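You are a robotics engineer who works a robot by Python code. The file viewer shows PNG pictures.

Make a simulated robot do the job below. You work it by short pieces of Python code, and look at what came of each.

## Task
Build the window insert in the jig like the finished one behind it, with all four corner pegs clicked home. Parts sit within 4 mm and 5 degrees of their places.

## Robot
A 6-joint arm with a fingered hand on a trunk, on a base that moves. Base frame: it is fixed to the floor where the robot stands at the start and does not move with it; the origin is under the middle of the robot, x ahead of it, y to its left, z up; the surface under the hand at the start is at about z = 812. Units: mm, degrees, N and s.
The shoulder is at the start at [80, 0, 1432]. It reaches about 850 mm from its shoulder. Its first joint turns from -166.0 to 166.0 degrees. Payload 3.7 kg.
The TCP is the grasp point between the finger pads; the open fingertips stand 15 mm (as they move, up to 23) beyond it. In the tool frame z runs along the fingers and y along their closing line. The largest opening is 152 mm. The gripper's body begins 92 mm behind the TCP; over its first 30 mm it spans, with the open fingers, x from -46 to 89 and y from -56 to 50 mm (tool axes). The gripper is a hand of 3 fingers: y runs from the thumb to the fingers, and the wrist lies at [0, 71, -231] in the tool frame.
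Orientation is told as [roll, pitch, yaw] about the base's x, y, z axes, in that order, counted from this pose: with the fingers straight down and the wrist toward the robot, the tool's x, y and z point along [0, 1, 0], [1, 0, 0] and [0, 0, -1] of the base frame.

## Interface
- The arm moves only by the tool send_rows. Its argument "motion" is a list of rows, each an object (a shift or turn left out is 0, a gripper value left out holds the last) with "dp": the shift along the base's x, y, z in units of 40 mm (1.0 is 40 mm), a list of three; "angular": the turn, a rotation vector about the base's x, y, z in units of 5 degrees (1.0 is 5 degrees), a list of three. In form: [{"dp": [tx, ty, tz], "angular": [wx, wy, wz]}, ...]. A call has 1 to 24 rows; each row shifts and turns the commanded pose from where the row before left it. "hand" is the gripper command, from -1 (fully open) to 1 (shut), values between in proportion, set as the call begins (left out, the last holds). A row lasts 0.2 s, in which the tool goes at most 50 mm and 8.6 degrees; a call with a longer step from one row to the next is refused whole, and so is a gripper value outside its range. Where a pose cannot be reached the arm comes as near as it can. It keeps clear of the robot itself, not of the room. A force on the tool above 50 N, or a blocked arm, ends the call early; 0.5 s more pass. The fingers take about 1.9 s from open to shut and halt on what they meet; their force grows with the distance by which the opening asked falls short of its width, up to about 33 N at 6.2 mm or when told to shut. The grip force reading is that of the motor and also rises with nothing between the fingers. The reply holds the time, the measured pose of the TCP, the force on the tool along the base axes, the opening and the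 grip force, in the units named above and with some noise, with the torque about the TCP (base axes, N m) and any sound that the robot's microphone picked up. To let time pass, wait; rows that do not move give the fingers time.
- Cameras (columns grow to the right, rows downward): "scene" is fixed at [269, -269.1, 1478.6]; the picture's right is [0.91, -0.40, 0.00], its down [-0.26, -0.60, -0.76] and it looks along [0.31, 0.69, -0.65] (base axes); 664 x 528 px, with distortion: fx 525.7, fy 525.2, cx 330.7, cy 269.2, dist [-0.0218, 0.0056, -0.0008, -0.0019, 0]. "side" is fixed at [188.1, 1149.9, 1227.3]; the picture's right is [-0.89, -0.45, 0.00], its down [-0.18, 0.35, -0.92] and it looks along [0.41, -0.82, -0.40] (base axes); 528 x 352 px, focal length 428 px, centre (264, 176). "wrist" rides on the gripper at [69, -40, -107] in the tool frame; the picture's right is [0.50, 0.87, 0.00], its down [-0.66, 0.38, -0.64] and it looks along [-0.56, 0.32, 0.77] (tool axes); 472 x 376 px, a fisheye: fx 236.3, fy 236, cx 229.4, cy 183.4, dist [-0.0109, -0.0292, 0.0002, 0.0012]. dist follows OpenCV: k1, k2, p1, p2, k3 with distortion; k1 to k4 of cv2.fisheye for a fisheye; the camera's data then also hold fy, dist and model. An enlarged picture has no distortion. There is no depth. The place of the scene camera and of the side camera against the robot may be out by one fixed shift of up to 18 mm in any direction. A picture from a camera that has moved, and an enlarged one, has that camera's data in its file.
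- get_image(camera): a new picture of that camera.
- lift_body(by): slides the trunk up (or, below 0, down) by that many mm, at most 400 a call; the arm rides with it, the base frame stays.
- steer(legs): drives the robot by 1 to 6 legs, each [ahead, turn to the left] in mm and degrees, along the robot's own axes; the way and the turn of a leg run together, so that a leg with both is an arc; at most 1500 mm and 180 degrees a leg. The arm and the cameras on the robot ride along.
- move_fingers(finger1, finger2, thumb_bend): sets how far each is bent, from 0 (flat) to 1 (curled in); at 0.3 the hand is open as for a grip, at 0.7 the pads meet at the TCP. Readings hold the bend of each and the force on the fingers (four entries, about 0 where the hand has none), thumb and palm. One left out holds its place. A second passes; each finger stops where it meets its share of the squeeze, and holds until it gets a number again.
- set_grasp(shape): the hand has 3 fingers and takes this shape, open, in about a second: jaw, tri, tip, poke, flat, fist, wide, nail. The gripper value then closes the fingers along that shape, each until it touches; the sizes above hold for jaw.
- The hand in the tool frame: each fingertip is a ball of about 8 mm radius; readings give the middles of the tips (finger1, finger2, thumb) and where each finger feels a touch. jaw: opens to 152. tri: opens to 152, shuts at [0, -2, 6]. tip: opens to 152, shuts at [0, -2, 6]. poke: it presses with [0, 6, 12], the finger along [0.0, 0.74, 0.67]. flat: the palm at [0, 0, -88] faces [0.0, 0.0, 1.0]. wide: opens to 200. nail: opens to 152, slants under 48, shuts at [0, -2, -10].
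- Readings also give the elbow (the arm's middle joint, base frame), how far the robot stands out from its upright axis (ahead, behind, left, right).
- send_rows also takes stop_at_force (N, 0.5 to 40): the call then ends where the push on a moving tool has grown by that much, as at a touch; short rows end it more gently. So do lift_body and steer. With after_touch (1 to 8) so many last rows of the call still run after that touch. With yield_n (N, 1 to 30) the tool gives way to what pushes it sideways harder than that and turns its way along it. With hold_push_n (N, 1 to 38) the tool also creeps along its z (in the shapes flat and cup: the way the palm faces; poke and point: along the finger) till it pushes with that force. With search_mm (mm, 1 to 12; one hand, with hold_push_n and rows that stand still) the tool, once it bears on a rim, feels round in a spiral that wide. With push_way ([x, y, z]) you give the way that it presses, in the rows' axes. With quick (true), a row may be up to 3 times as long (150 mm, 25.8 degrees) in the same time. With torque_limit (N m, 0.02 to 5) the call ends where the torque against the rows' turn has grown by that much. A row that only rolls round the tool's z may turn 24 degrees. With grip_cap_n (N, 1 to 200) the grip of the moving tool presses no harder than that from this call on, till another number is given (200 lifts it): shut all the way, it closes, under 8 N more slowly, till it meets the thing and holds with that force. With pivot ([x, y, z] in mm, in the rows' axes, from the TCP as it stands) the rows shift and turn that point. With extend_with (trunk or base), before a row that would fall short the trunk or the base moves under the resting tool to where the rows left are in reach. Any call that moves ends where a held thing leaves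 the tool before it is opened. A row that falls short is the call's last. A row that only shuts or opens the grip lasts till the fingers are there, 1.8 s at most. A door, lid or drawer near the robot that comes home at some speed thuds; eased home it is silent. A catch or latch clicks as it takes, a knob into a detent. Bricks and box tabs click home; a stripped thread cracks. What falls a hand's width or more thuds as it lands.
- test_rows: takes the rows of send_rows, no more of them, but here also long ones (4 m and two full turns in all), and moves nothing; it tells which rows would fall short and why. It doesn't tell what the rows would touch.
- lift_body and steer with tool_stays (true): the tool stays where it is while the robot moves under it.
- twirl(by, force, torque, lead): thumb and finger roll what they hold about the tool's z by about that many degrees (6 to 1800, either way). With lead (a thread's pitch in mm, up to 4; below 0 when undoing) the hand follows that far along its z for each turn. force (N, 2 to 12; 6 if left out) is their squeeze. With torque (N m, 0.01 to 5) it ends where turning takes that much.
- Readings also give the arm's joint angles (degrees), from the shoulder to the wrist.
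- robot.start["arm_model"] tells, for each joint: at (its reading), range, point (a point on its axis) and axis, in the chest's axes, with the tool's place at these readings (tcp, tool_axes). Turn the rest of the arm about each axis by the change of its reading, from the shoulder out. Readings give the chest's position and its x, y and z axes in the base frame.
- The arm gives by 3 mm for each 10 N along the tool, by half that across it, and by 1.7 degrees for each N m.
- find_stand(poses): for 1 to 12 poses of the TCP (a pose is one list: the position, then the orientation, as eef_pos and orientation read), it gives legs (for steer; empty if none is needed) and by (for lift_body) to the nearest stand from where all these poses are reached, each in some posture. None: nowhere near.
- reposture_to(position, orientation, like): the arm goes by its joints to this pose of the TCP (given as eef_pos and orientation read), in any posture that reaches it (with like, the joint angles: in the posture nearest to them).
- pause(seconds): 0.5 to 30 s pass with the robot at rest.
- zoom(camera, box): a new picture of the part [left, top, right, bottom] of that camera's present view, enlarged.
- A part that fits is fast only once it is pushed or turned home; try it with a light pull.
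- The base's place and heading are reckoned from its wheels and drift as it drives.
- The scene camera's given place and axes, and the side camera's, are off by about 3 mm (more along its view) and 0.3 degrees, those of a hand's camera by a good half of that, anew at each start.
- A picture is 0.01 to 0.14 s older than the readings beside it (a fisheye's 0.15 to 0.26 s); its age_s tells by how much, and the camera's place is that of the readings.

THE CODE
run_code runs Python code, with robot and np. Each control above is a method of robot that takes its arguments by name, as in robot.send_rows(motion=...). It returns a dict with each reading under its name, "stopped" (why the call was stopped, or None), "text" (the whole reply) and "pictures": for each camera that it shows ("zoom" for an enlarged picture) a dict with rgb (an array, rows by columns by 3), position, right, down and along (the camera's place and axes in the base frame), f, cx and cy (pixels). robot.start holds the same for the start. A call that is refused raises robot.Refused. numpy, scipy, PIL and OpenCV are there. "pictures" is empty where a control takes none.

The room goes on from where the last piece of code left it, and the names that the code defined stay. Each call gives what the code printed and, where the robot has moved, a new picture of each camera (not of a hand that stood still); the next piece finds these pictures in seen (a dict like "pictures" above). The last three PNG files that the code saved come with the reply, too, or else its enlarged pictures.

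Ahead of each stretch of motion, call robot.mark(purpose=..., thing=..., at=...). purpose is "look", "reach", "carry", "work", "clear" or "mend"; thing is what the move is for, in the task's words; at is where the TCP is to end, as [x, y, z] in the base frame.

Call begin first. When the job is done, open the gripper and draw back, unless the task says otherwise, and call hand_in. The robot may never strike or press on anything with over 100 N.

Request:
begin()

```text
The code runs in /workdir/runs/start0.
clock: 0.0
eef_pos: [344.4, 490.3, 1096.4]
orientation: [0.0, 0.0, 0.0]
ft_force: [0.5, -1.2, 0.5]
ft_torque: [0.01, 0.03, 0.0]
opening: 152.0
gripper_force: 0.1
shape: jaw
bend: [0.3, 0.3, 0.3]
finger forces: [0.0, 0.0, 0.0, 0.1, 0.1, 0.0]
fingertips: [[71.9, 41.8, 6.1], [-72.4, 42.3, 6.4], [0.7, -84.4, 6.2]]
joint angles: [-55.7, 68.5, 0.0, 26.3, 35.9, -115.2, 65.5]
elbow: [268.1, 271.3, 1338.2]
trunk travel left (down, up): [-792.0, 48.0]
robot x, y, heading: [-0.3, 2.1, 0.2]
stands out: [474.0, 268.0, 587.0, 304.0]
chest position: [-0.8, -0.3, 1432.2]
chest axes: [[1.0, 0.0, 0.0], [0.0, 1.0, -0.0002], [0.0, 0.0002, 1.0]]
at 0 s; pictures: scene, wrist, side
```

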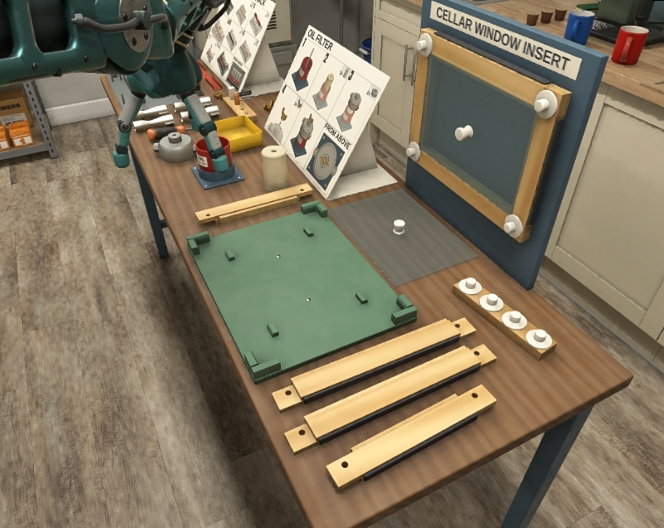

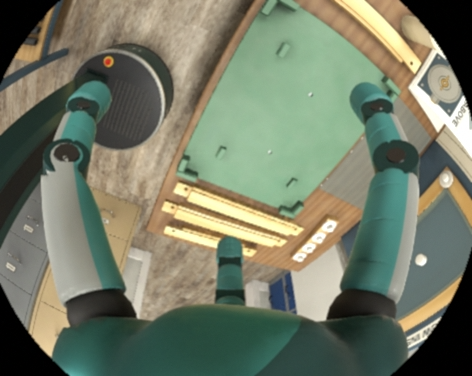

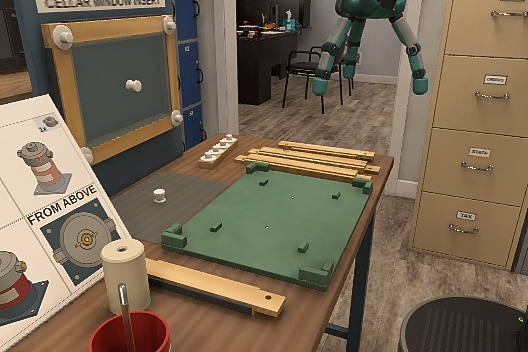

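```python
import json
print({k:(v if k!='pictures' else None) for k,v in robot.start.items()})
for c,p in robot.start['pictures'].items():
    print(c,{k:(v if k!='rgb' else v.shape) for k,v in p.items()})
r=robot.zoom(camera='scene',box=[390,10,610,290])
r=robot.zoom(camera='scene',box=[260,300,520,500])
r=robot.zoom(camera='scene',box=[170,170,430,390])
print({k:(v if k!='rgb' else v.shape) for k,v in r['pictures']['zoom'].items()})
```

```text
{'stopped': None, 'text': 'clock: 0.0\neef_pos: [344.4, 490.3, 1096.4]\norientation: [0.0, 0.0, 0.0]\nft_force: [0.5, -1.2, 0.5]\nft_torque: [0.01, 0.03, 0.0]\nopening: 152.0\ngripper_force: 0.1\nshape: jaw\nbend: [0.3, 0.3, 0.3]\nfinger forces: [0.0, 0.0, 0.0, 0.1, 0.1, 0.0]\nfingertips: [[71.9, 41.8, 6.1], [-72.4, 42.3, 6.4], [0.7, -84.4, 6.2]]\njoint angles: [-55.7, 68.5, 0.0, 26.3, 35.9, -115.2, 65.5]\nelbow: [268.1, 271.3, 1338.2]\ntrunk travel left (down, up): [-792.0, 48.0]\nrobot x, y, heading: [-0.3, 2.1, 0.2]\nstands out: [474.0, 268.0, 587.0, 304.0]\nchest position: [-0.8, -0.3, 1432.2]\nchest axes: [[1.0, 0.0, 0.0], [0.0, 1.0, -0.0002], [0.0, 0.0002, 1.0]]', 'clock': 0.0, 'eef_pos': [344.4, 490.3, 1096.4], 'orientation': [0.0, 0.0, 0.0], 'ft_force': [0.5, -1.2, 0.5], 'ft_torque': [0.01, 0.03, 0.0], 'opening': 152.0, 'gripper_force': 0.1, 'shape': 'jaw', 'bend': [0.3, 0.3, 0.3], 'finger forces': [0.0, 0.0, 0.0, 0.1, 0.1, 0.0], 'fingertips': [[71.9, 41.8, 6.1], [-72.4, 42.3, 6.4], [0.7, -84.4, 6.2]], 'joint angles': [-55.7, 68.5, 0.0, 26.3, 35.9, -115.2, 65.5], 'elbow': [268.1, 271.3, 1338.2], 'trunk travel left (down, up)': [-792.0, 48.0], 'robot x, y, heading': [-0.3, 2.1, 0.2], 'stands out': [474.0, 268.0, 587.0, 304.0], 'chest position': [-0.8, -0.3, 1432.2], 'chest axes': [[1.0, 0.0, 0.0], [0.0, 1.0, -0.0002], [0.0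, 0.0002, 1.0]], 'pictures': None, 'arm_model': {'at': [-55.73, 68.53, 0.0, 26.32, 35.94, -115.17, 65.49], 'range': [[-164.0, 164.0], [-66.0, 124.0], [0.0, 0.0], [2.0, 147.0], [-164.0, 164.0], [-115.0, 55.0], [-172.0, 172.0]], 'point': [[80.0, -0.3, 98.3], [80.0, -0.3, 0.1], [133.6, 78.5, -37.4], [266.0, 272.8, -92.2], [314.7, 344.3, -120.0], [414.5, 490.8, -105.0], [369.5, 490.8, -158.6]], 'axis': [[0.0, 0.0002, -1.0], [0.8264, -0.563, -0.0001], [0.0, 0.0, 0.0], [0.8264, -0.563, -0.0001], [0.561, 0.8235, 0.0847], [0.6971, -0.4148, -0.5849], [-0.6427, 0.0002, -0.7661]], 'slides': [False, False, False, False, False, False, False], 'tcp': [343.8, 490.9, -335.6], 'tool_axes': [[0.0001, 1.0, 0.0002], [1.0, -0.0001, 0.0001], [0.0001, 0.0002, -1.0]]}}
scene {'position': array([ 269. , -269.1, 1478.6]), 'right': array([ 0.9148, -0.4039,  0.    ]), 'down': array([-0.2628, -0.5952, -0.7594]), 'along': array([ 0.3067,  0.6947, -0.6506]), 'f': 525.7, 'cx': 330.7, 'cy': 269.2, 'fy': 525.2, 'dist': array([-0.0218,  0.0056, -0.0008, -0.0019,  0.    ]), 'model': 'radial', 'age_s': 0.084, 'rgb': (528, 664, 3)}
wrist {'position': array([ 305.1,  560.6, 1202.8]), 'right': array([8.665e-01, 4.992e-01, 4.000e-04]), 'down': array([ 0.3816, -0.6627,  0.6444]), 'along': array([ 0.322 , -0.5582, -0.7647]), 'f': 236.3, 'cx': 229.4, 'cy': 183.4, 'fy': 236.0, 'dist': array([-0.0109, -0.0292,  0.0002,  0.0012]), 'model': 'fisheye', 'age_s': 0.203, 'rgb': (376, 472, 3)}
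side {'position': array([ 188.1, 1149.9, 1227.3]), 'right': array([-0.8938, -0.4484,  0.    ]), 'down': array([-0.1776,  0.3539, -0.9183]), 'along': array([ 0.4118, -0.8208, -0.396 ]), 'f': 427.7, 'cx': 264.0, 'cy': 176.0, 'age_s': 0.099, 'rgb': (352, 528, 3)}
{'position': array([ 269. , -269.1, 1478.6]), 'right': array([ 0.9148, -0.4039,  0.    ]), 'down': array([-0.2628, -0.5952, -0.7594]), 'along': array([ 0.3067,  0.6947, -0.6506]), 'f': 1246.8, 'cx': 404.6, 'cy': 235.8, 'age_s': 0.084, 'rgb': (524, 664, 3)}
at 0 s; pictures: 002_zoom.png, 003_zoom.png, 004_zoom.png
```

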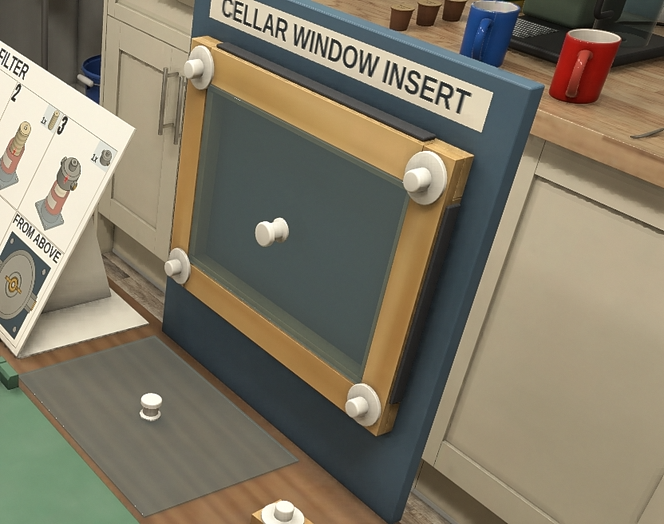

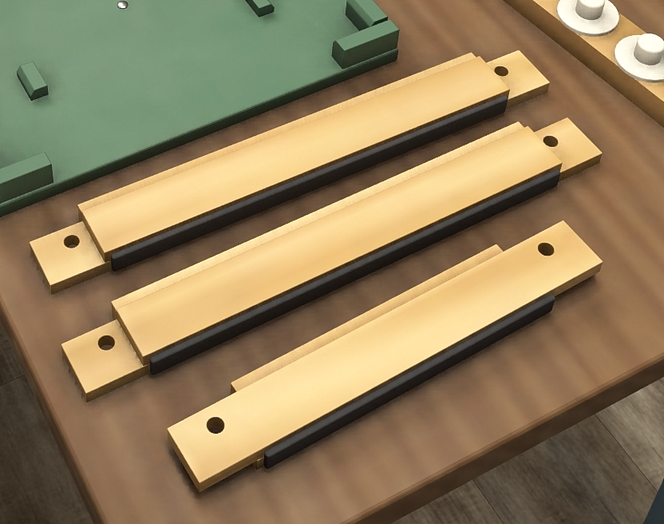

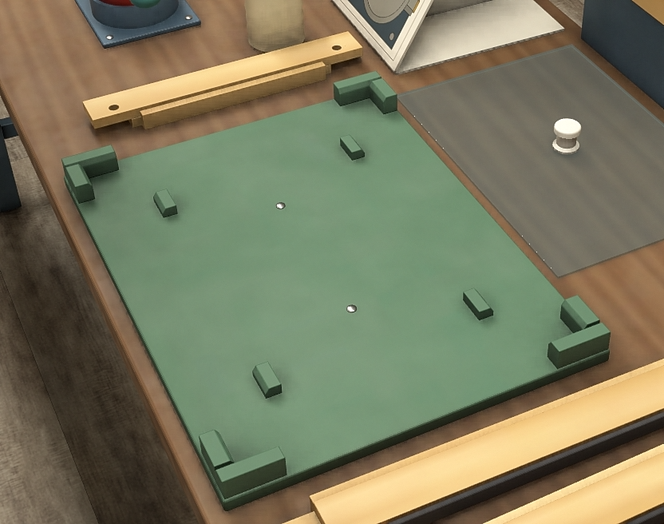

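```python
from PIL import Image
import cv2, os
Z={}
def zoom(cam,box,name=None):
    r=robot.zoom(camera=cam,box=box)
    p=r['pictures']['zoom']
    if name: Z[name]=p
    return p
zoom('scene',[490,60,590,140],'m1')
zoom('scene',[470,180,570,260],'m2')
zoom('scene',[445,265,565,365],'pegs')
```

```text
at 0 s; pictures: 005_zoom.png, 006_zoom.png, 007_zoom.png
```

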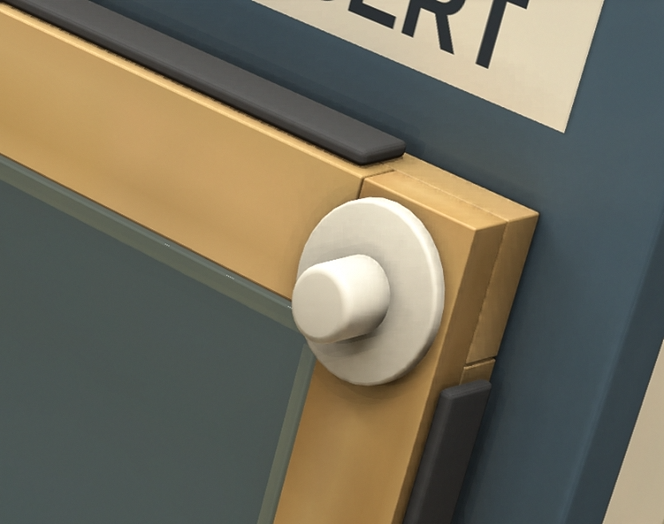

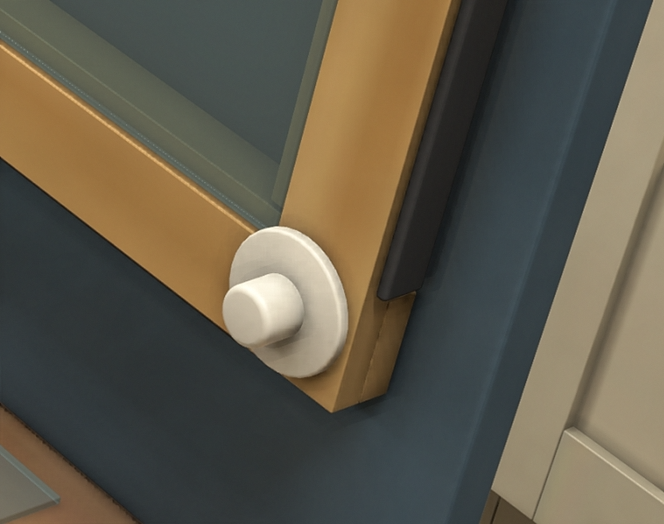

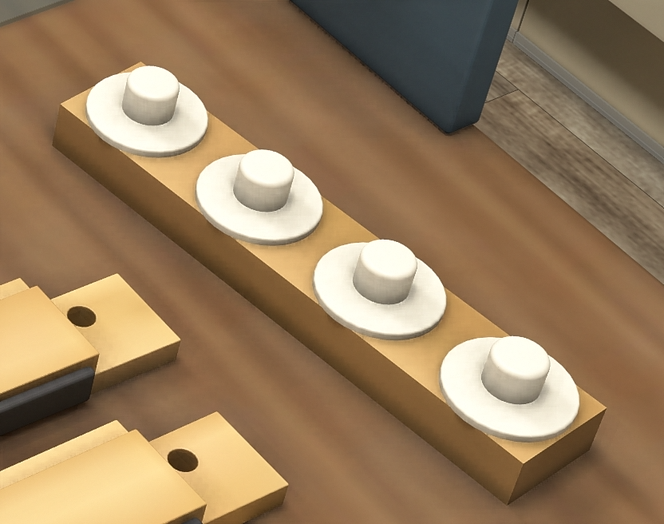

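```python
zoom('side',[30,0,210,180],'s_model')
zoom('side',[130,230,310,330],'s_rail')
zoom('side',[190,120,390,220],'s_rails')
```

```text
at 0 s; pictures: 008_zoom.png, 009_zoom.png, 010_zoom.png
```

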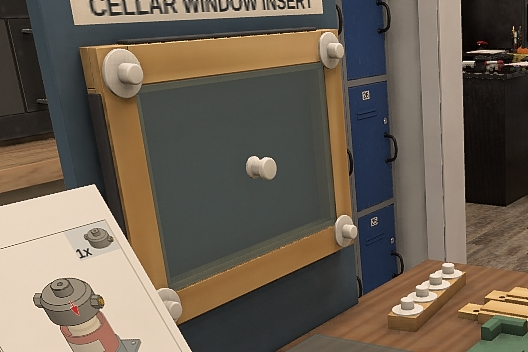

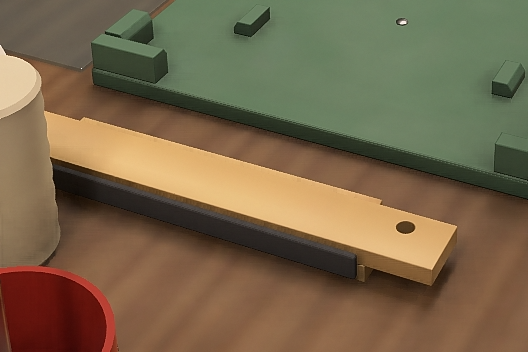

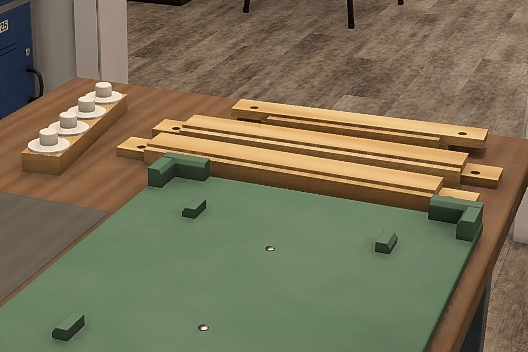

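```python
def ray(p,u,v):
    f=p['f']; fy=p.get('fy',f)
    m=p.get('model')
    if m is None:
        x,y=(u-p['cx'])/f,(v-p['cy'])/fy
    else:
        K=np.array([[f,0,p['cx']],[0,fy,p['cy']],[0,0,1.]])
        pt=np.array([[[u,v]]],float)
        if m=='fisheye':
            x,y=cv2.fisheye.undistortPoints(pt,K,np.array(p['dist'],float))[0,0]
        else:
            x,y=cv2.undistortPoints(pt,K,np.array(p['dist'],float))[0,0]
    d=x*np.array(p['right'])+y*np.array(p['down'])+np.array(p['along'])
    return np.array(p['position'],float),d/np.linalg.norm(d)
def onz(p,u,v,z):
    o,d=ray(p,u,v); return o+d*(z-o[2])/d[2]
def proj(p,P):
    P=np.atleast_2d(np.array(P,float))-np.array(p['position'])
    c=np.stack([P@np.array(p['right']),P@np.array(p['down']),P@np.array(p['along'])],1)
    f=p['f']; fy=p.get('fy',f); m=p.get('model')
    if m is None:
        return np.stack([c[:,0]/c[:,2]*f+p['cx'],c[:,1]/c[:,2]*fy+p['cy']],1)
    K=np.array([[f,0,p['cx']],[0,fy,p['cy']],[0,0,1.]])
    if m=='fisheye':
        return cv2.fisheye.projectPoints(c[None],np.zeros(3),np.zeros(3),K,np.array(p['dist'],float))[0][0]
    return cv2.projectPoints(c,np.zeros(3),np.zeros(3),K,np.array(p['dist'],float))[0][:,0]
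def tri(*obs):
    A=np.zeros((3,3));b=np.zeros(3);R=[]
    for p,u,v in obs:
        o,d=ray(p,u,v);M=np.eye(3)-np.outer(d,d);A+=M;b+=M@o;R.append((o,M))
    X=np.linalg.solve(A,b)
    return X,[round(float(np.linalg.norm(M@(X-o))),2) for o,M in R]
np.set_printoptions(precision=2,suppress=True,linewidth=160)
zoom('scene',[225,325,325,405],'jA')
zoom('scene',[345,270,445,350],'jB')
zoom('scene',[175,205,275,285],'jC')
```

```text
at 0 s; pictures: 011_zoom.png, 012_zoom.png, 013_zoom.png
```

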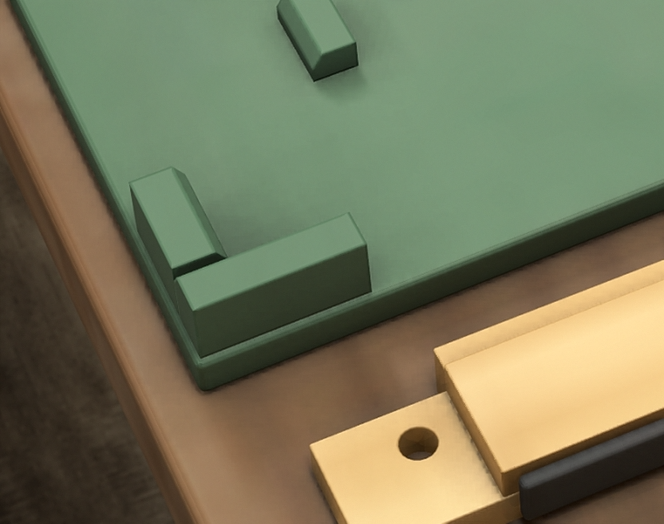

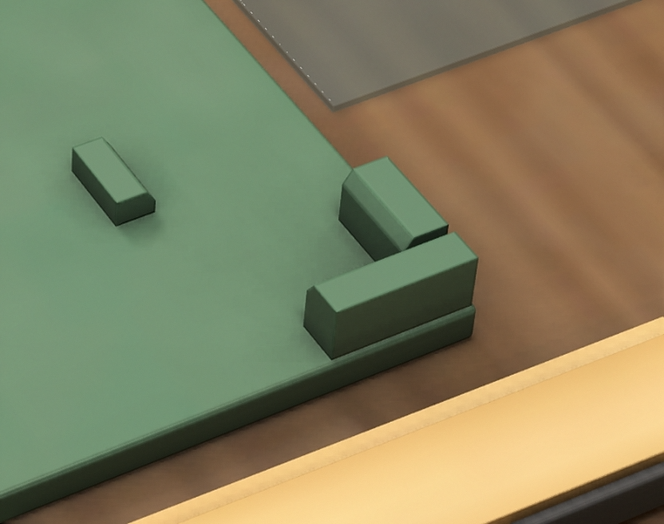

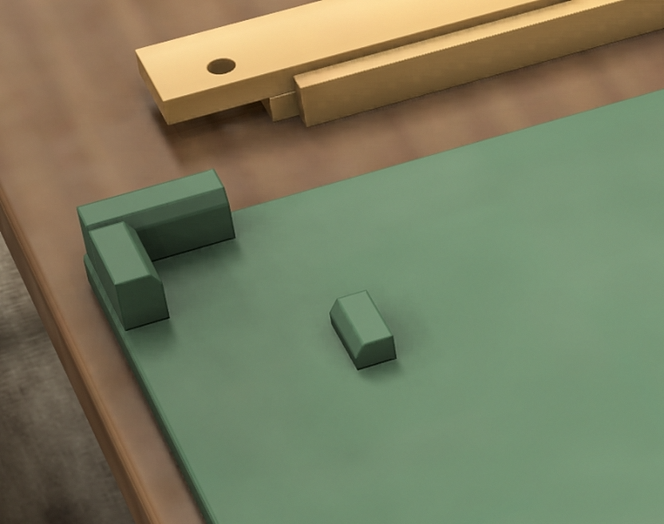

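```python
zoom('scene',[260,175,360,255],'jD')
zoom('scene',[245,240,345,320],'scr')
zoom('side',[240,180,330,240],'s_scr')
```

```text
at 0 s; pictures: 014_zoom.png, 015_zoom.png, 016_zoom.png
```

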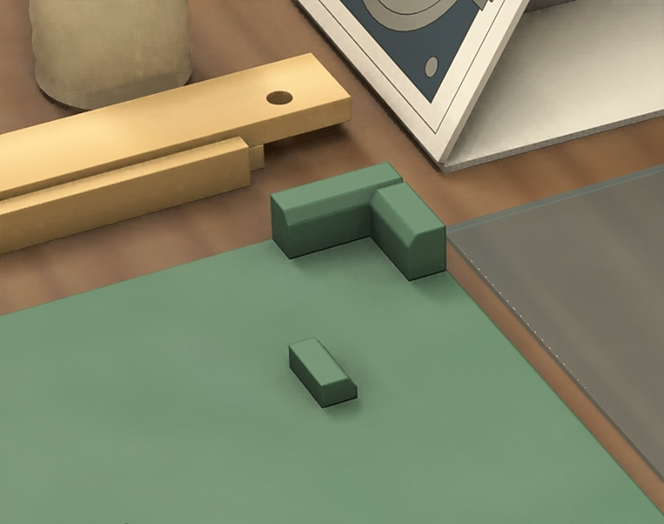

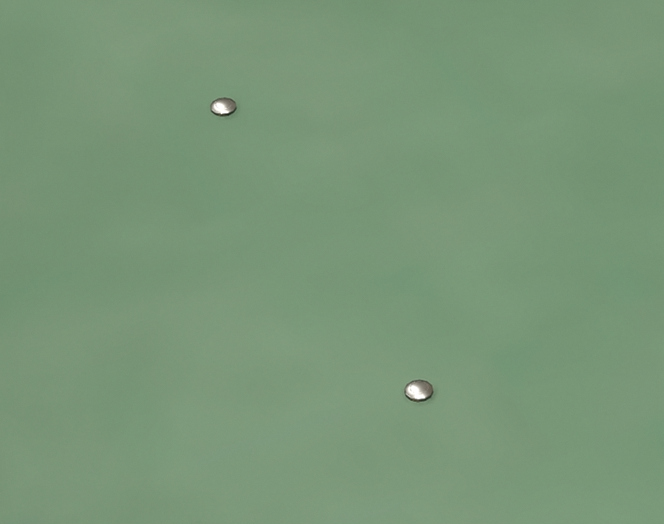

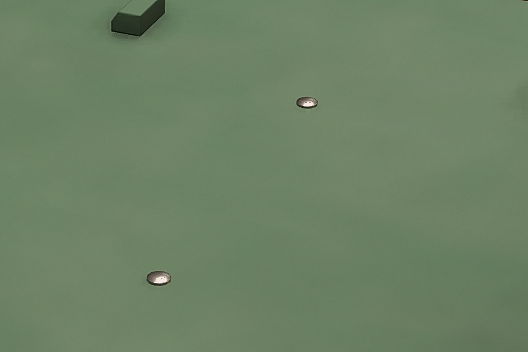

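```python
zoom('side',[255,240,345,325],'s_C')
zoom('side',[145,205,235,265],'s_D')
zoom('side',[300,140,390,205],'s_A')
```

```text
at 0 s; pictures: 017_zoom.png, 018_zoom.png, 019_zoom.png
```

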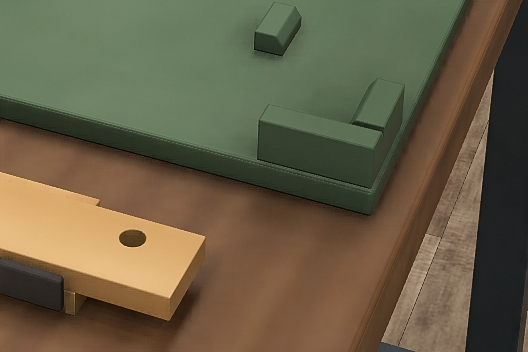

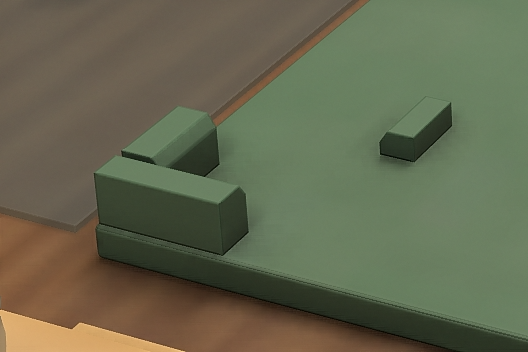

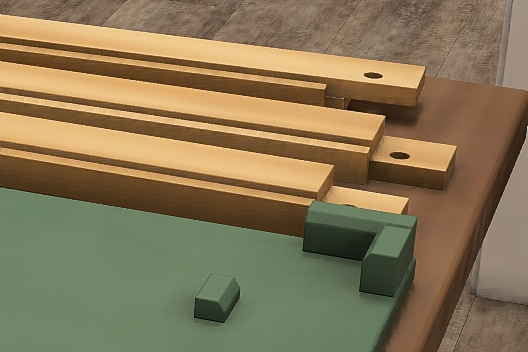

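```python
zoom('side',[225,135,315,195],'s_B')
zoom('side',[175,120,265,180],'s_pegs')
zoom('side',[115,165,205,225],'s_knob')
```

```text
at 0 s; pictures: 020_zoom.png, 021_zoom.png, 022_zoom.png
```

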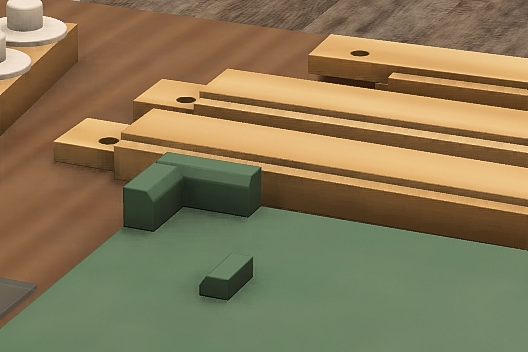

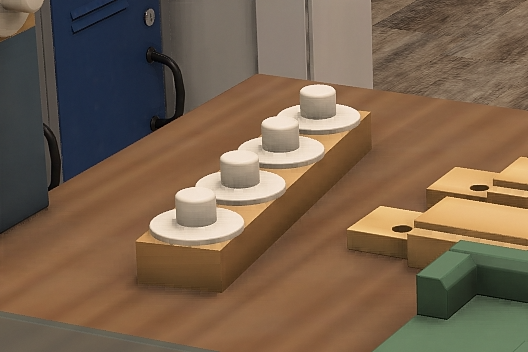

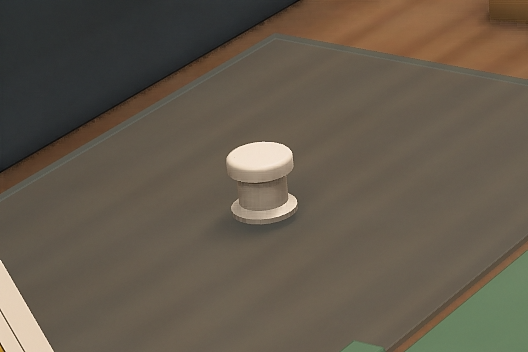

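```python
T=lambda *a: print(*tri(*[(Z[n],u,v) for n,u,v in a]))
print('screws'); T(('scr',223,106),('s_scr',159,278)); T(('scr',419,390),('s_scr',307,102))
print('S2 hole near'); T(('jC',221,66),('s_C',132.5,238))
print('C long block bottom inner end etc')
T(('jC',213,171),('s_C',260,121)) # top outer corner +x end
T(('jC',78,208),('s_C',377,149))
print('D'); T(('jD',388,162),('s_D',95,173)); T(('jD',272,194),('s_D',220,204))
T(('jD',445,226),('s_D',181,106))
print('A'); T(('jA',191,310),('s_A',417,214)); T(('jA',367,245),('s_A',315,201)); T(('jA',130,182),('s_A',394,257))
print('B'); T(('jB',478,259),('s_B',168,153)); T(('jB',336,312),('s_B',261,166)); T(('jB',387,157),('s_B',124,185))
print('L1 hole far'); T(('pegs',81,316),('s_B',108,141))
print('L2 hole far'); T(('pegs',182,460),('s_B',186,100))
zoom('scene',[262,370,372,500],'endsN')
zoom('scene',[420,305,520,425],'endsF')
zoom('scene',[320,180,490,300],'pane')
```

```text
screws
[500.68 515.51 816.65] [0.95, 0.95]
[508.58 375.65 816.82] [0.99, 0.99]
S2 hole near
[405.9  703.82 823.3 ] [0.87, 0.87]
C long block bottom inner end etc
[387.49 633.37 832.98] [0.93, 0.93]
[343.52 630.5  833.34] [1.75, 1.75]
D
[643.84 647.72 833.6 ] [0.72, 0.72]
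[600.06 645.   833.67] [1.1, 1.1]
[645.67 603.63 834.  ] [0.96, 0.96]
A
[365.48 243.21 834.97] [0.35, 0.35]
[409.22 245.54 833.71] [1.24, 1.24]
[363.93 287.66 833.77] [0.24, 0.24]
B
[665.42 259.27 833.77] [1.31, 1.31]
[621.52 257.1  834.47] [0.92, 0.92]
[662.85 302.66 834.8 ] [0.94, 0.94]
L1 hole far
[720.75 213.71 813.99] [1.13, 1.13]
L2 hole far
[714.35 148.85 813.89] [1.27, 1.27]
at 0 s; pictures: 023_zoom.png, 024_zoom.png, 025_zoom.png
```

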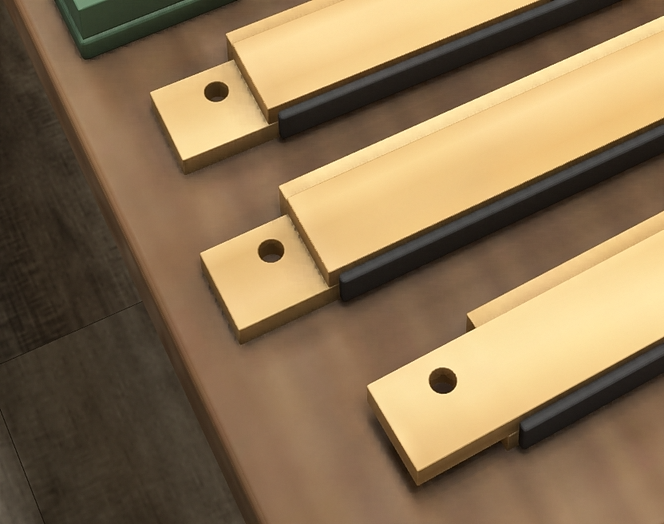

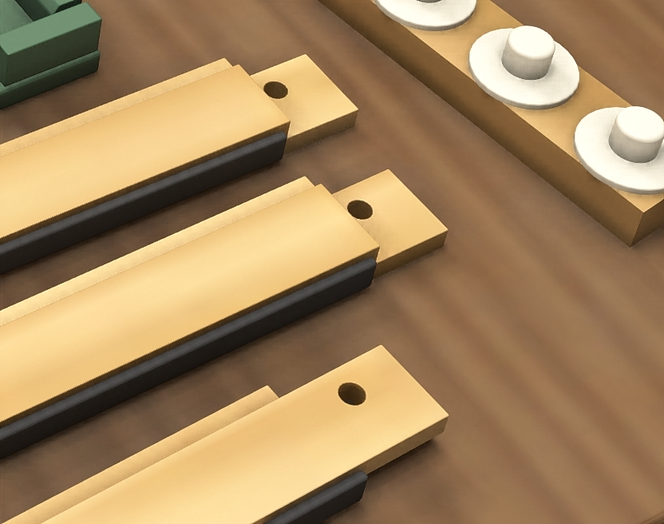

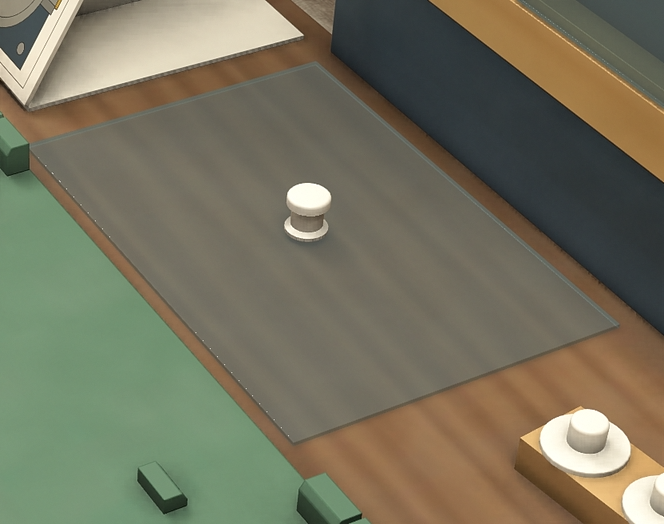

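```python
tips=np.array([[344.4+41.8,490.3+71.9,1090.3],[344.4+42.3,490.3-72.4,1090.0],[344.4-84.4,491.0,1090.2]])
a=zoom('scene',[100,70,250,190],'tips')
b=zoom('side',[300,20,450,120],'s_tips')
print(proj(a,tips),proj(b,tips))
c=zoom('wrist',[140,0,420,280],'w0')
print({k:(v if k!='rgb' else v.shape) for k,v in c.items()})
```

```text
[[406.92 260.22]
 [503.16 436.7 ]
 [ 85.09 412.88]] [[ 83.87 263.27]
 [181.21 205.39]
 [430.46 259.76]]
{'position': array([ 305.1,  560.6, 1202.8]), 'right': array([0.87, 0.5 , 0.  ]), 'down': array([ 0.38, -0.66,  0.64]), 'along': array([ 0.32, -0.56, -0.76]), 'f': 171.3, 'cx': 104.5, 'cy': 367.1, 'age_s': 0.203, 'rgb': (472, 472, 3)}
at 0 s; pictures: 026_zoom.png, 027_zoom.png, 028_zoom.png
```

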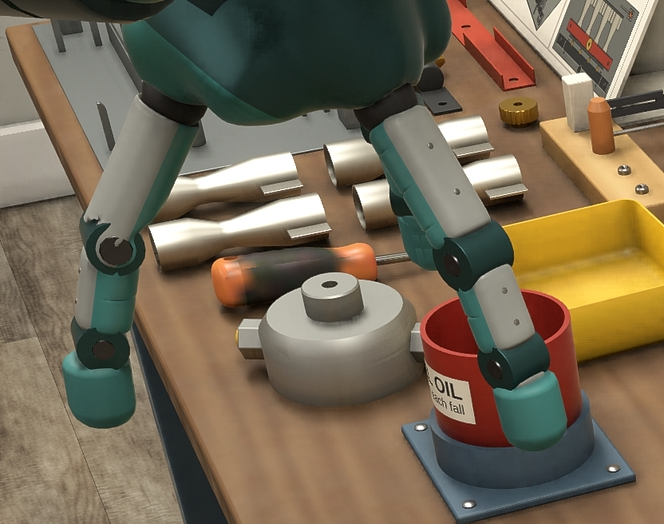

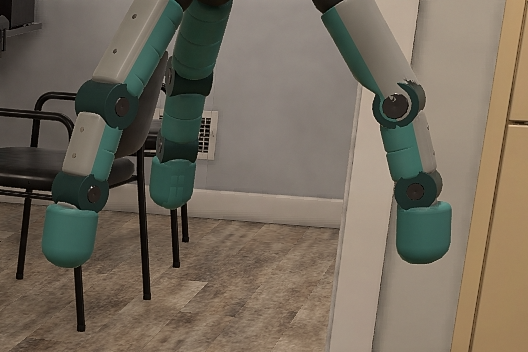

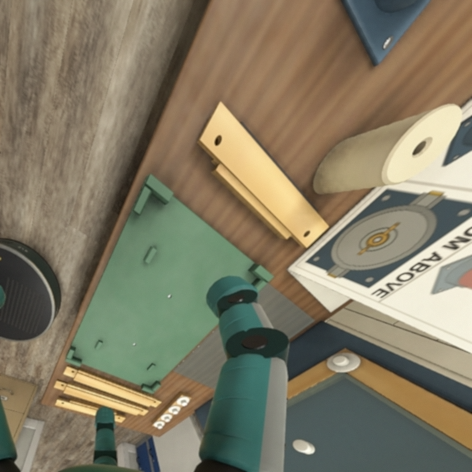

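```python
X,e=tri((Z['tips'],532,421),(Z['s_tips'],173,190)); print(X,e,tips[1]-X)
X,e=tri((Z['tips'],99,399),(Z['s_tips'],423,243)); print(X,e,tips[2]-X)
a=zoom('wrist',[255,70,335,170],'w1')
b=zoom('wrist',[150,130,330,270],'w2')
scr=np.array([[500.68,515.51,816.65],[508.58,375.65,816.82]])
print(proj(a,scr))
```

```text
[ 394.62  411.06 1096.55] [1.47, 1.47] [-7.92  6.84 -6.55]
[ 264.98  487.19 1096.09] [0.62, 0.62] [-4.98  3.81 -5.89]
[[293.02 179.13]
 [107.67 428.33]]
at 0 s; pictures: 029_zoom.png, 030_zoom.png
```

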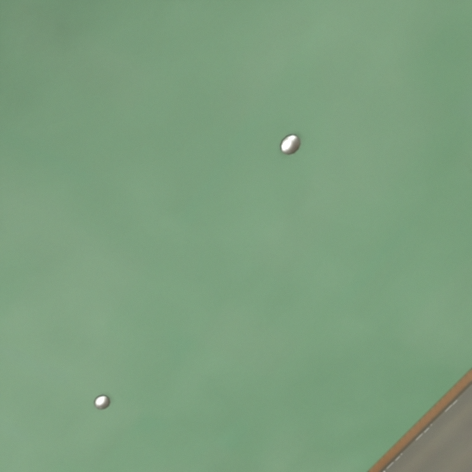

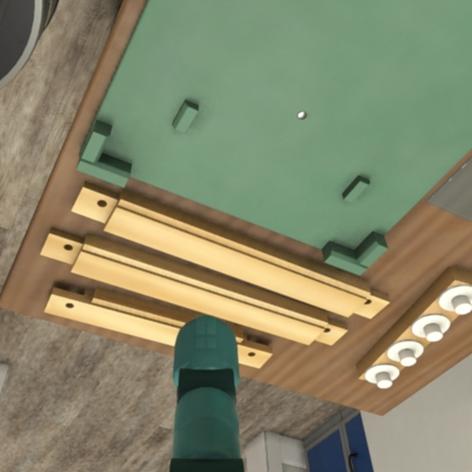

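```python
from scipy.optimize import least_squares
def TT(*a): return tri(*[(Z[n],u,v) for n,u,v in a])
S1n,e=TT(('endsN',442.5,380.5),('s_A',373,75.5)); print(S1n,e)
S1f,e=TT(('endsF',352,394),('s_B',360,53.5)); print(S1f,e)
L2n,e=TT(('endsN',271,251),('s_A',399.5,155.5)); print(L2n,e)
L2f,e=TT(('endsF',360,209.5),('s_B',186,100)); print(L2f,e)
L1f,e=TT(('endsF',275.5,90),('s_B',108,141)); print(L1f,e)
L1n=onz(Z['endsN'],216,91.5,814); print(L1n)
S2n=np.array([405.9,703.82,823.3]); S2f=onz(Z['jD'],279.5,97.5,823.5); print(S2f)
for a,b in[(S1n,S1f),(S2n,S2f),(L1n,L1f),(L2n,L2f)]:
    d=b-a; print((a+b)/2,np.linalg.norm(d),np.degrees(np.arctan2(d[1],d[0])))
obs=[(scr[0],'w1',290,144),(scr[1],'w1',102,402),(S2n,'w0',218,141),(S2f,'w0',308,233),(L1n,'w2',101.5,203),(L2n,'w2',67.5,247),(S1n,'w2',69.5,305),(S1f,'w2',252,354)]
def res(s):
    out=[]
    for P,n,u,v in obs:
        o,d=ray(Z[n],u,v); w=P+s-o; out+=list(w-d*(w@d))
    return out
r=least_squares(res,np.zeros(3)); print(r.x,np.array(r.fun).reshape(-1,3))
```

```text
[431.85  54.26 823.31] [0.7, 0.7]
[656.14  75.44 823.71] [1.33, 1.33]
[399.19 128.85 813.42] [0.68, 0.68]
[714.48 148.76 813.9 ] [1.36, 1.36]
[720.79 213.62 813.94] [1.11, 1.11]
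[405.66 201.16 814.  ]
[631.4 716.9 823.5]
[543.99  64.85 823.51] 225.29110784597623 5.393911997799685
[518.65 710.36 823.4 ] 225.8772529475924 3.3207485606644047
[563.23 207.39 813.97] 315.3721074906257 2.2644596129347283
[556.83 138.81 813.66] 315.9163213883488 3.612523876303734
[-10.34   9.92  -2.98] [[-0.45  0.22 -0.23]
 [-0.01  0.01 -0.01]
 [-2.35  0.06 -0.55]
 [-0.66 -0.3  -0.68]
 [ 0.98 -0.13  0.34]
 [ 0.74  0.1   0.05]
 [ 0.72 -0.06  0.29]
 [ 1.02  0.1   0.78]]
at 0 s; pictures: none, as the robot has not moved
```

```python
def local(P,c,ang):
    a=np.radians(ang); d=np.array(P)-np.array(c)
    return np.array([d[0]*np.cos(a)+d[1]*np.sin(a),-d[0]*np.sin(a)+d[1]*np.cos(a),P[2]])
cL2=(L2n+L2f)/2; aL2=3.61
print('L2 (origin at mid of holes)')
for nm,n,u,v,z in [('lap outer top corner N','endsN',237,320,813.7),('lap inner top N','endsN',201,253,813.7),('lap outer bottom N','endsN',241,344,803.7),
   ('body top outer N','endsN',329,274,823.7),('body top inner N','endsN',288,199,823.7),('ledge top inner N','endsN',279,186,820),('seal top outer N','endsN',341,284,820),('seal bottom outer N','endsN',343,303,807),
   ('lap outer top F','endsF',447,230,813.7),('lap inner top F','endsF',388,169,813.7),('lap outer bottom F','endsF',444,246,803.7),('body top outer F','endsF',379,247,823.7),('body top inner F','endsF',320,184,823.7),('ledge inner F','endsF',305,177,820),('seal top outer F','endsF',376,261,820)]:
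    print(nm,local(onz(Z[n],u,v,z),cL2,aL2))
cS1=(S1n+S1f)/2; aS1=5.39
print('S1')
for nm,n,u,v,z in [('top inner N','endsN',367,386,823.5),('top outer N','endsN',417,471,823.5),('lap bottom outer N','endsN',419,487,813.5),('ledge inner N','endsN',467,314,820),('seal top outer N','endsN',521,428,820),('seal bottom N','endsN',523,450,807),('body bottom outer N','endsN',505,451,803.5),
   ('top inner F','endsF',381,345,823.5),('top outer F','endsF',448,414,823.5),('ledge inner F','endsF',268,386,820)]:
    print(nm,local(onz(Z[n],u,v,z),cS1,aS1))
print('ledge tri')
for a in [(('endsN',279,186),('s_A',368,147)),(('endsN',467,314),('s_A',325,84)),(('endsF',268,386),('s_B',389,77)),(('endsF',305,177),('s_B',194,104)),(('endsN',241,344),('s_A',454,174))]:
    print(TT(*a))
print('jig')
cJ=scr.mean(0); aJ=np.degrees(np.arctan2(*(scr[0]-scr[1])[[1,0]]))-90; print(cJ,aJ)
for nm,n,u,v,z in [('A long outer bottom','jA',202,356,815.7),('A long end outer bottom','jA',371,291,815.7),('A stop bottom outer','jA',315,81,815.7),('A stop bottom inner','jA',358,65,815.7),
  ('B long end outer bottom','jB',332,358,815.7),('B long end inner bottom','jB',304,325,815.7),('B short end inner bottom','jB',339,219,815.7),('B stop inner bottom','jB',117,226,815.7),('B stop outer bottom','jB',155,212,815.7),('B stop inner far','jB',72,169,815.7),
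  ('C long end inner bottom','jC',235,237,815.7),('C short end inner','jC',169,318,815.7),('C short end outer','jC',126,330,815.7),('C stop outer','jC',358,369,815.7),('C stop inner','jC',396,358,815.7),
  ('D long end inner','jD',289,258,815.7),('D corner inner','jD',371,236,815.7),('D short end inner','jD',410,279,815.7),('D short end outer','jD',445,270,815.7),('D stop inner','jD',323,407,815.7),('D stop outer','jD',357,397,815.7),('plate corner bottom','jA',205,391,803.7)]:
    print(nm,local(onz(Z[n],u,v,z),cJ,aJ))
print('pane')
PC=[onz(Z['pane'],u,v,806.7) for u,v in [(30,146),(316,62),(620,324),(294,441)]]
for i in range(4):
    d=PC[(i+1)%4]-PC[i]; print(PC[i],np.linalg.norm(d),np.degrees(np.arctan2(d[1],d[0])))
print(np.mean(PC,0))
print('knob top',TT(('pane',309,195),('s_knob',259.5,155)))
print('pegs')
for a in [(('pegs',152,81),('s_pegs',195,194)),(('pegs',267,166),('s_pegs',239,157)),(('pegs',387,257),('s_pegs',280,122)),(('pegs',520,354),('s_pegs',318,90))]:
    print(TT(*a))
```

```text
L2 (origin at mid of holes)
lap outer top corner N [-179.27  -19.11  813.7 ]
lap inner top N [-179.86   10.74  813.7 ]
lap outer bottom N [-179.82  -22.58  803.7 ]
body top outer N [-145.54  -23.42  823.7 ]
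body top inner N [-145.31   10.4   823.7 ]
ledge top inner N [-144.93   19.08  820.  ]
seal top outer N [-142.6   -26.78  820.  ]
seal bottom outer N [-141.94  -26.64  807.  ]
lap outer top F [182.28 -22.16 813.7 ]
lap inner top F [182.45  11.75 813.7 ]
lap outer bottom F [183.48 -22.15 803.7 ]
body top outer F [147.28 -22.4  823.7 ]
body top inner F [147.34  11.68 823.7 ]
ledge inner F [147.09  19.35 820.  ]
seal top outer F [144.62 -24.97 820.  ]
S1
top inner N [-134.96   10.61  823.5 ]
top outer N [-135.    -22.98  823.5 ]
lap bottom outer N [-134.52  -23.65  813.5 ]
ledge inner N [-91.12  18.72 820.  ]
seal top outer N [-96.8  -25.49 820.  ]
seal bottom N [-96.21 -26.82 807.  ]
body bottom outer N [-100.58  -22.71  803.5 ]
top inner F [137.15  11.51 823.5 ]
top outer F [137.56 -21.85 823.5 ]
ledge inner F [ 93.28  19.05 820.  ]
ledge tri
(array([410.03, 147.13, 822.32]), [0.46, 0.46])
(array([450.52,  73.74, 822.05]), [0.41, 0.41])
(array([633.46,  91.86, 820.27]), [1.29, 1.29])
(array([700.85, 166.65, 819.98]), [1.34, 1.34])
(array([377.97, 106.75, 799.92]), [1.43, 1.43])
jig
[504.63 445.58 816.74] 3.2329199858211553
A long outer bottom [-148.76 -193.09  815.7 ]
A long end outer bottom [-105.19 -193.44  815.7 ]
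A stop bottom outer [ -91.44 -123.95  815.7 ]
A stop bottom inner [ -79.4  -123.88  815.7 ]
B long end outer bottom [ 108.26 -193.35  815.7 ]
B long end inner bottom [ 108.08 -179.72  815.7 ]
B short end inner bottom [ 138.2  -149.71  815.7 ]
B stop inner bottom [  82.26 -124.24  815.7 ]
B stop outer bottom [  94.36 -124.22  815.7 ]
B stop inner far [ 82.31 -98.68 815.7 ]
C long end inner bottom [-105.01  181.26  815.7 ]
C short end inner [-135.32  150.91  815.7 ]
C short end outer [-148.72  151.19  815.7 ]
C stop outer [-91.51 101.   815.7 ]
C stop inner [-79.56 100.75 815.7 ]
D long end inner [107.43 181.81 815.7 ]
D corner inner [137.81 181.02 815.7 ]
D short end inner [138.36 152.19 815.7 ]
D short end outer [151.16 151.55 815.7 ]
D stop inner [ 82.15 101.24 815.7 ]
D stop outer [ 94.12 101.09 815.7 ]
plate corner bottom [-149.54 -194.02  803.7 ]
pane
[662.4  638.67 806.7 ] 197.86975595054938 3.6826097555736044
[859.86 651.38 806.7 ] 287.38332726239463 -86.44194144609128
[877.7  364.55 806.7 ] 199.6036753326372 -176.958256309983
[678.37 353.95 806.7 ] 285.1597348662513 93.21120275693832
[769.58 502.14 806.7 ]
knob top (array([767.84, 502.26, 829.75]), [0.79, 0.79])
pegs
(array([789.1 , 278.15, 841.11]), [1.14, 1.14])
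(array([799.1 , 226.65, 840.89]), [1.39, 1.39])
(array([808.28, 175.63, 841.1 ]), [1.27, 1.27])
(array([818.17, 124.17, 841.24]), [1.69, 1.69])
at 0 s; pictures: none, as the robot has not moved
```

```python
zoom('wrist',[0,0,240,240],'w3')
zoom('side',[290,130,528,352],'s_floor')
zoom('scene',[170,90,330,220],'cyl')
```

```text
at 0 s; pictures: 031_zoom.png, 032_zoom.png, 033_zoom.png
```

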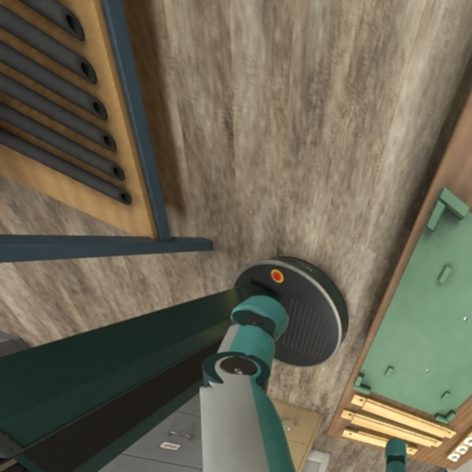

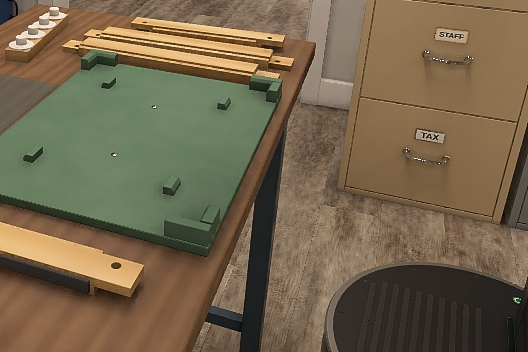

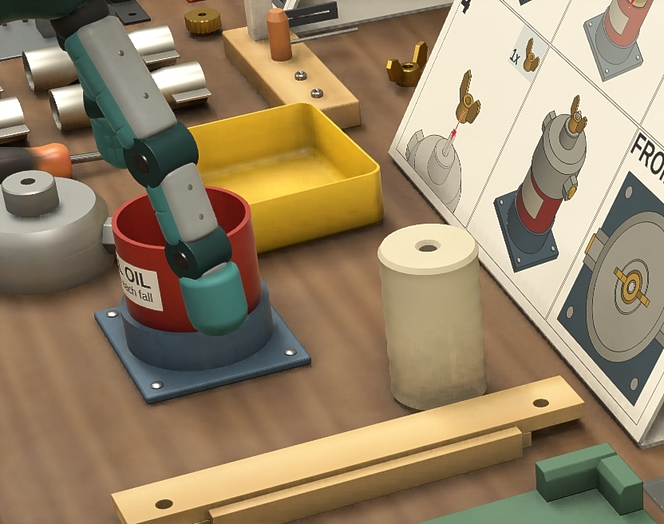

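```python
S0=robot.start['pictures']
print('table edge',[onz(S0['scene'],u,v,804) for u,v in [(101,77),(250,400),(632,378),(320,527)]], onz(Z['s_floor'],315,42,804))
print('rack foot',onz(Z['w3'],212,245,0),'rack shelf corner',[onz(Z['w3'],165,240,z) for z in (200,300,400)],[onz(Z['w3'],115,0,z) for z in (200,300,400)])
print('base',[onz(Z['w3'],u,v,z) for z in (200,300) for u,v in [(345,310),(310,365),(270,260),(236,282)]])
print('base side',[onz(Z['s_floor'],u,v,z) for z in (200,300) for u,v in [(327,315),(430,263)]])
print('cabinet',onz(Z['s_floor'],338,190,0),onz(Z['s_floor'],500,224,0))
print('far leg',onz(S0['scene'],163,257,0))
print('cyl top',TT(('cyl',428,246),)[0] if 0 else tri((Z['cyl'],428,246),(S0['side'],122,249)))
print('near leg',tri((S0['side'],356,352),(S0['side'],356,352)) if 0 else [onz(S0['side'],357,351,z) for z in (100,200,300)])
print('model pegs',tri((S0['scene'],540,105),(S0['side'],174,25)),tri((S0['scene'],509,229),(S0['side'],180,118)),tri((S0['scene'],460,133),(S0['side'],137,85)),tri((S0['scene'],420,45),(S0['side'],68,37)))
print('board foot',onz(S0['scene'],530,290,804),onz(S0['scene'],405,186,804))
print('sign foot',onz(S0['scene'],326,200,804),onz(S0['scene'],265,128,804),tri((S0['scene'],389,77),(S0['side'],48,94)))
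from scipy.spatial.transform import Rotation as Rot
AM=robot.start['arm_model']; idx=[0,1,3,4,5,6]
q0=np.array(AM['at'])[idx]; PT=np.array(AM['point'])[idx]; AX=np.array(AM['axis'])[idx]; AX/=np.linalg.norm(AX,axis=1)[:,None]
RNG=np.array(AM['range'])[idx]; TCP0=np.array(AM['tcp']); RT0=np.array(AM['tool_axes']).T
def fk(q,full=False):
    R=np.eye(3);t=np.zeros(3);pts=[]
    for i in range(6):
        pts.append(R@PT[i]+t)
        Ri=Rot.from_rotvec(AX[i]*np.radians(q[i]-q0[i])).as_matrix()
        t=R@(PT[i]-Ri@PT[i])+t; R=R@Ri
    return (R@TCP0+t,R@RT0,pts) if full else (R@TCP0+t,R@RT0)
RD=np.array([[0,1,0],[1,0,0],[0,0,-1.]]).T
def Rtool(yaw,roll=0,pitch=0): return Rot.from_euler('xyz',[roll,pitch,yaw],degrees=True).as_matrix()@RD
def ik(P,yaw,stand,qi):
    x,y,h,z=stand; Rz=Rot.from_euler('z',-h,degrees=True).as_matrix()
    Pl=Rz@(np.array(P,float)-[x,y,z]); Rl=Rz@Rtool(yaw)
    def f(q):
        p,R=fk(q); return np.r_[p-Pl,200*Rot.from_matrix(R@Rl.T).as_rotvec()]
    r=least_squares(f,np.clip(qi,RNG[:,0]+.01,RNG[:,1]-.01),bounds=(RNG[:,0],RNG[:,1]))
    return r.x,np.linalg.norm(r.fun)
print(ik([344.4,490.3,1096.4],0,(0,0,0,1432),q0))
for yaw in range(-180,181,30):
    q,e=ik([480,0,830],yaw,(0,0,0,1300),[0,60,60,0,-80,-yaw*0.9]); print(yaw,q,round(e,1))
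```

```text
table edge [array([ 273.28, 1709.66,  804.  ]), array([349.79, 219.31, 804.  ]), array([920.41,  10.69, 804.  ]), array([373.32,  -0.2 , 804.  ])] [366.11 -12.88 804.  ]
rack foot [-487.16   81.      0.  ] rack shelf corner [array([-523.86,   82.32,  200.  ]), array([-441.2 ,  130.02,  300.  ]), array([-358.53,  177.71,  400.  ])] [array([-541.72,  608.97,  200.  ]), array([-457.27,  604.15,  300.  ]), array([-372.82,  599.32,  400.  ])]
base [array([219.97, 194.51, 200.  ]), array([ 142.83, -223.18,  200.  ]), array([-137.45,  227.33,  200.  ]), array([-265.44,   57.43,  200.  ]), array([228.46, 231.01, 300.  ]), array([ 159.01, -145.02,  300.  ]), array([-93.32, 260.56, 300.  ]), array([-208.55,  107.61,  300.  ])]
base side [array([275.57, -39.95, 200.  ]), array([  92.98, -317.89,  200.  ]), array([267.05,  75.88, 300.  ]), array([ 102.24, -175.01,  300.  ])]
cabinet [ 364.85 -865.89    0.  ] [-103.18 -893.99    0.  ]
far leg [ 317.76 1686.88    0.  ]
cyl top (array([591.85, 786.  , 898.47]), [0.17, 0.17])
near leg [array([399.59,  20.03, 100.  ]), array([380.83, 120.26, 200.  ]), array([362.07, 220.48, 300.  ])]
model pegs (array([ 857.29,  291.03, 1156.4 ]), [1.68, 1.68]) (array([861.48, 290.31, 928.61]), [0.27, 0.27]) (array([ 844.86,  449.5 , 1043.67]), [0.65, 0.65]) (array([ 841.72,  606.98, 1154.97]), [0.2, 0.2])
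board foot [907.91 243.12 804.  ] [877.1  662.17 804.  ]
sign foot [677.26 682.65 804.  ] [ 666.72 1099.31  804.  ] (array([ 822.34,  681.66, 1071.51]), [0.32, 0.32])
(array([ -55.65,   68.78,   25.73,   35.84, -115.  ,   65.23]), np.float64(0.2838856869494726))
-180 [  3.53   7.57 110.36   6.75 -77.7  172.  ] 22.7
-150 [  5.92   9.81 107.95  22.27 -84.04 148.53] 0.0
-120 [  9.51  14.41 101.41  37.39 -97.52 121.72] 0.0
-90 [  10.     20.28   92.4    43.63 -113.48   97.83] 0.0
-60 [   6.44   21.66   83.94   38.1  -115.     73.06] 52.6
-30 [   4.44   62.28    2.     17.   -112.56   25.3 ] 53.4
0 [  -0.01   62.48    2.      0.   -115.      0.02] 48.6
30 [  -4.47   62.28    2.    -17.   -112.56  -25.27] 53.3
60 [  -6.47   21.71   83.85  -38.1  -115.    -73.02] 52.6
90 [ -10.05   20.31   92.33  -43.65 -113.49  -97.78] 0.0
120 [  -9.57   14.43  101.35  -37.43  -97.54 -121.67] 0.0
150 [  -6.      9.83  107.92  -22.33  -84.06 -148.47] 0.0
180 [  -3.58    7.58  110.35   -6.76  -77.71 -172.  ] 22.5
at 0 s; pictures: none, as the robot has not moved
```

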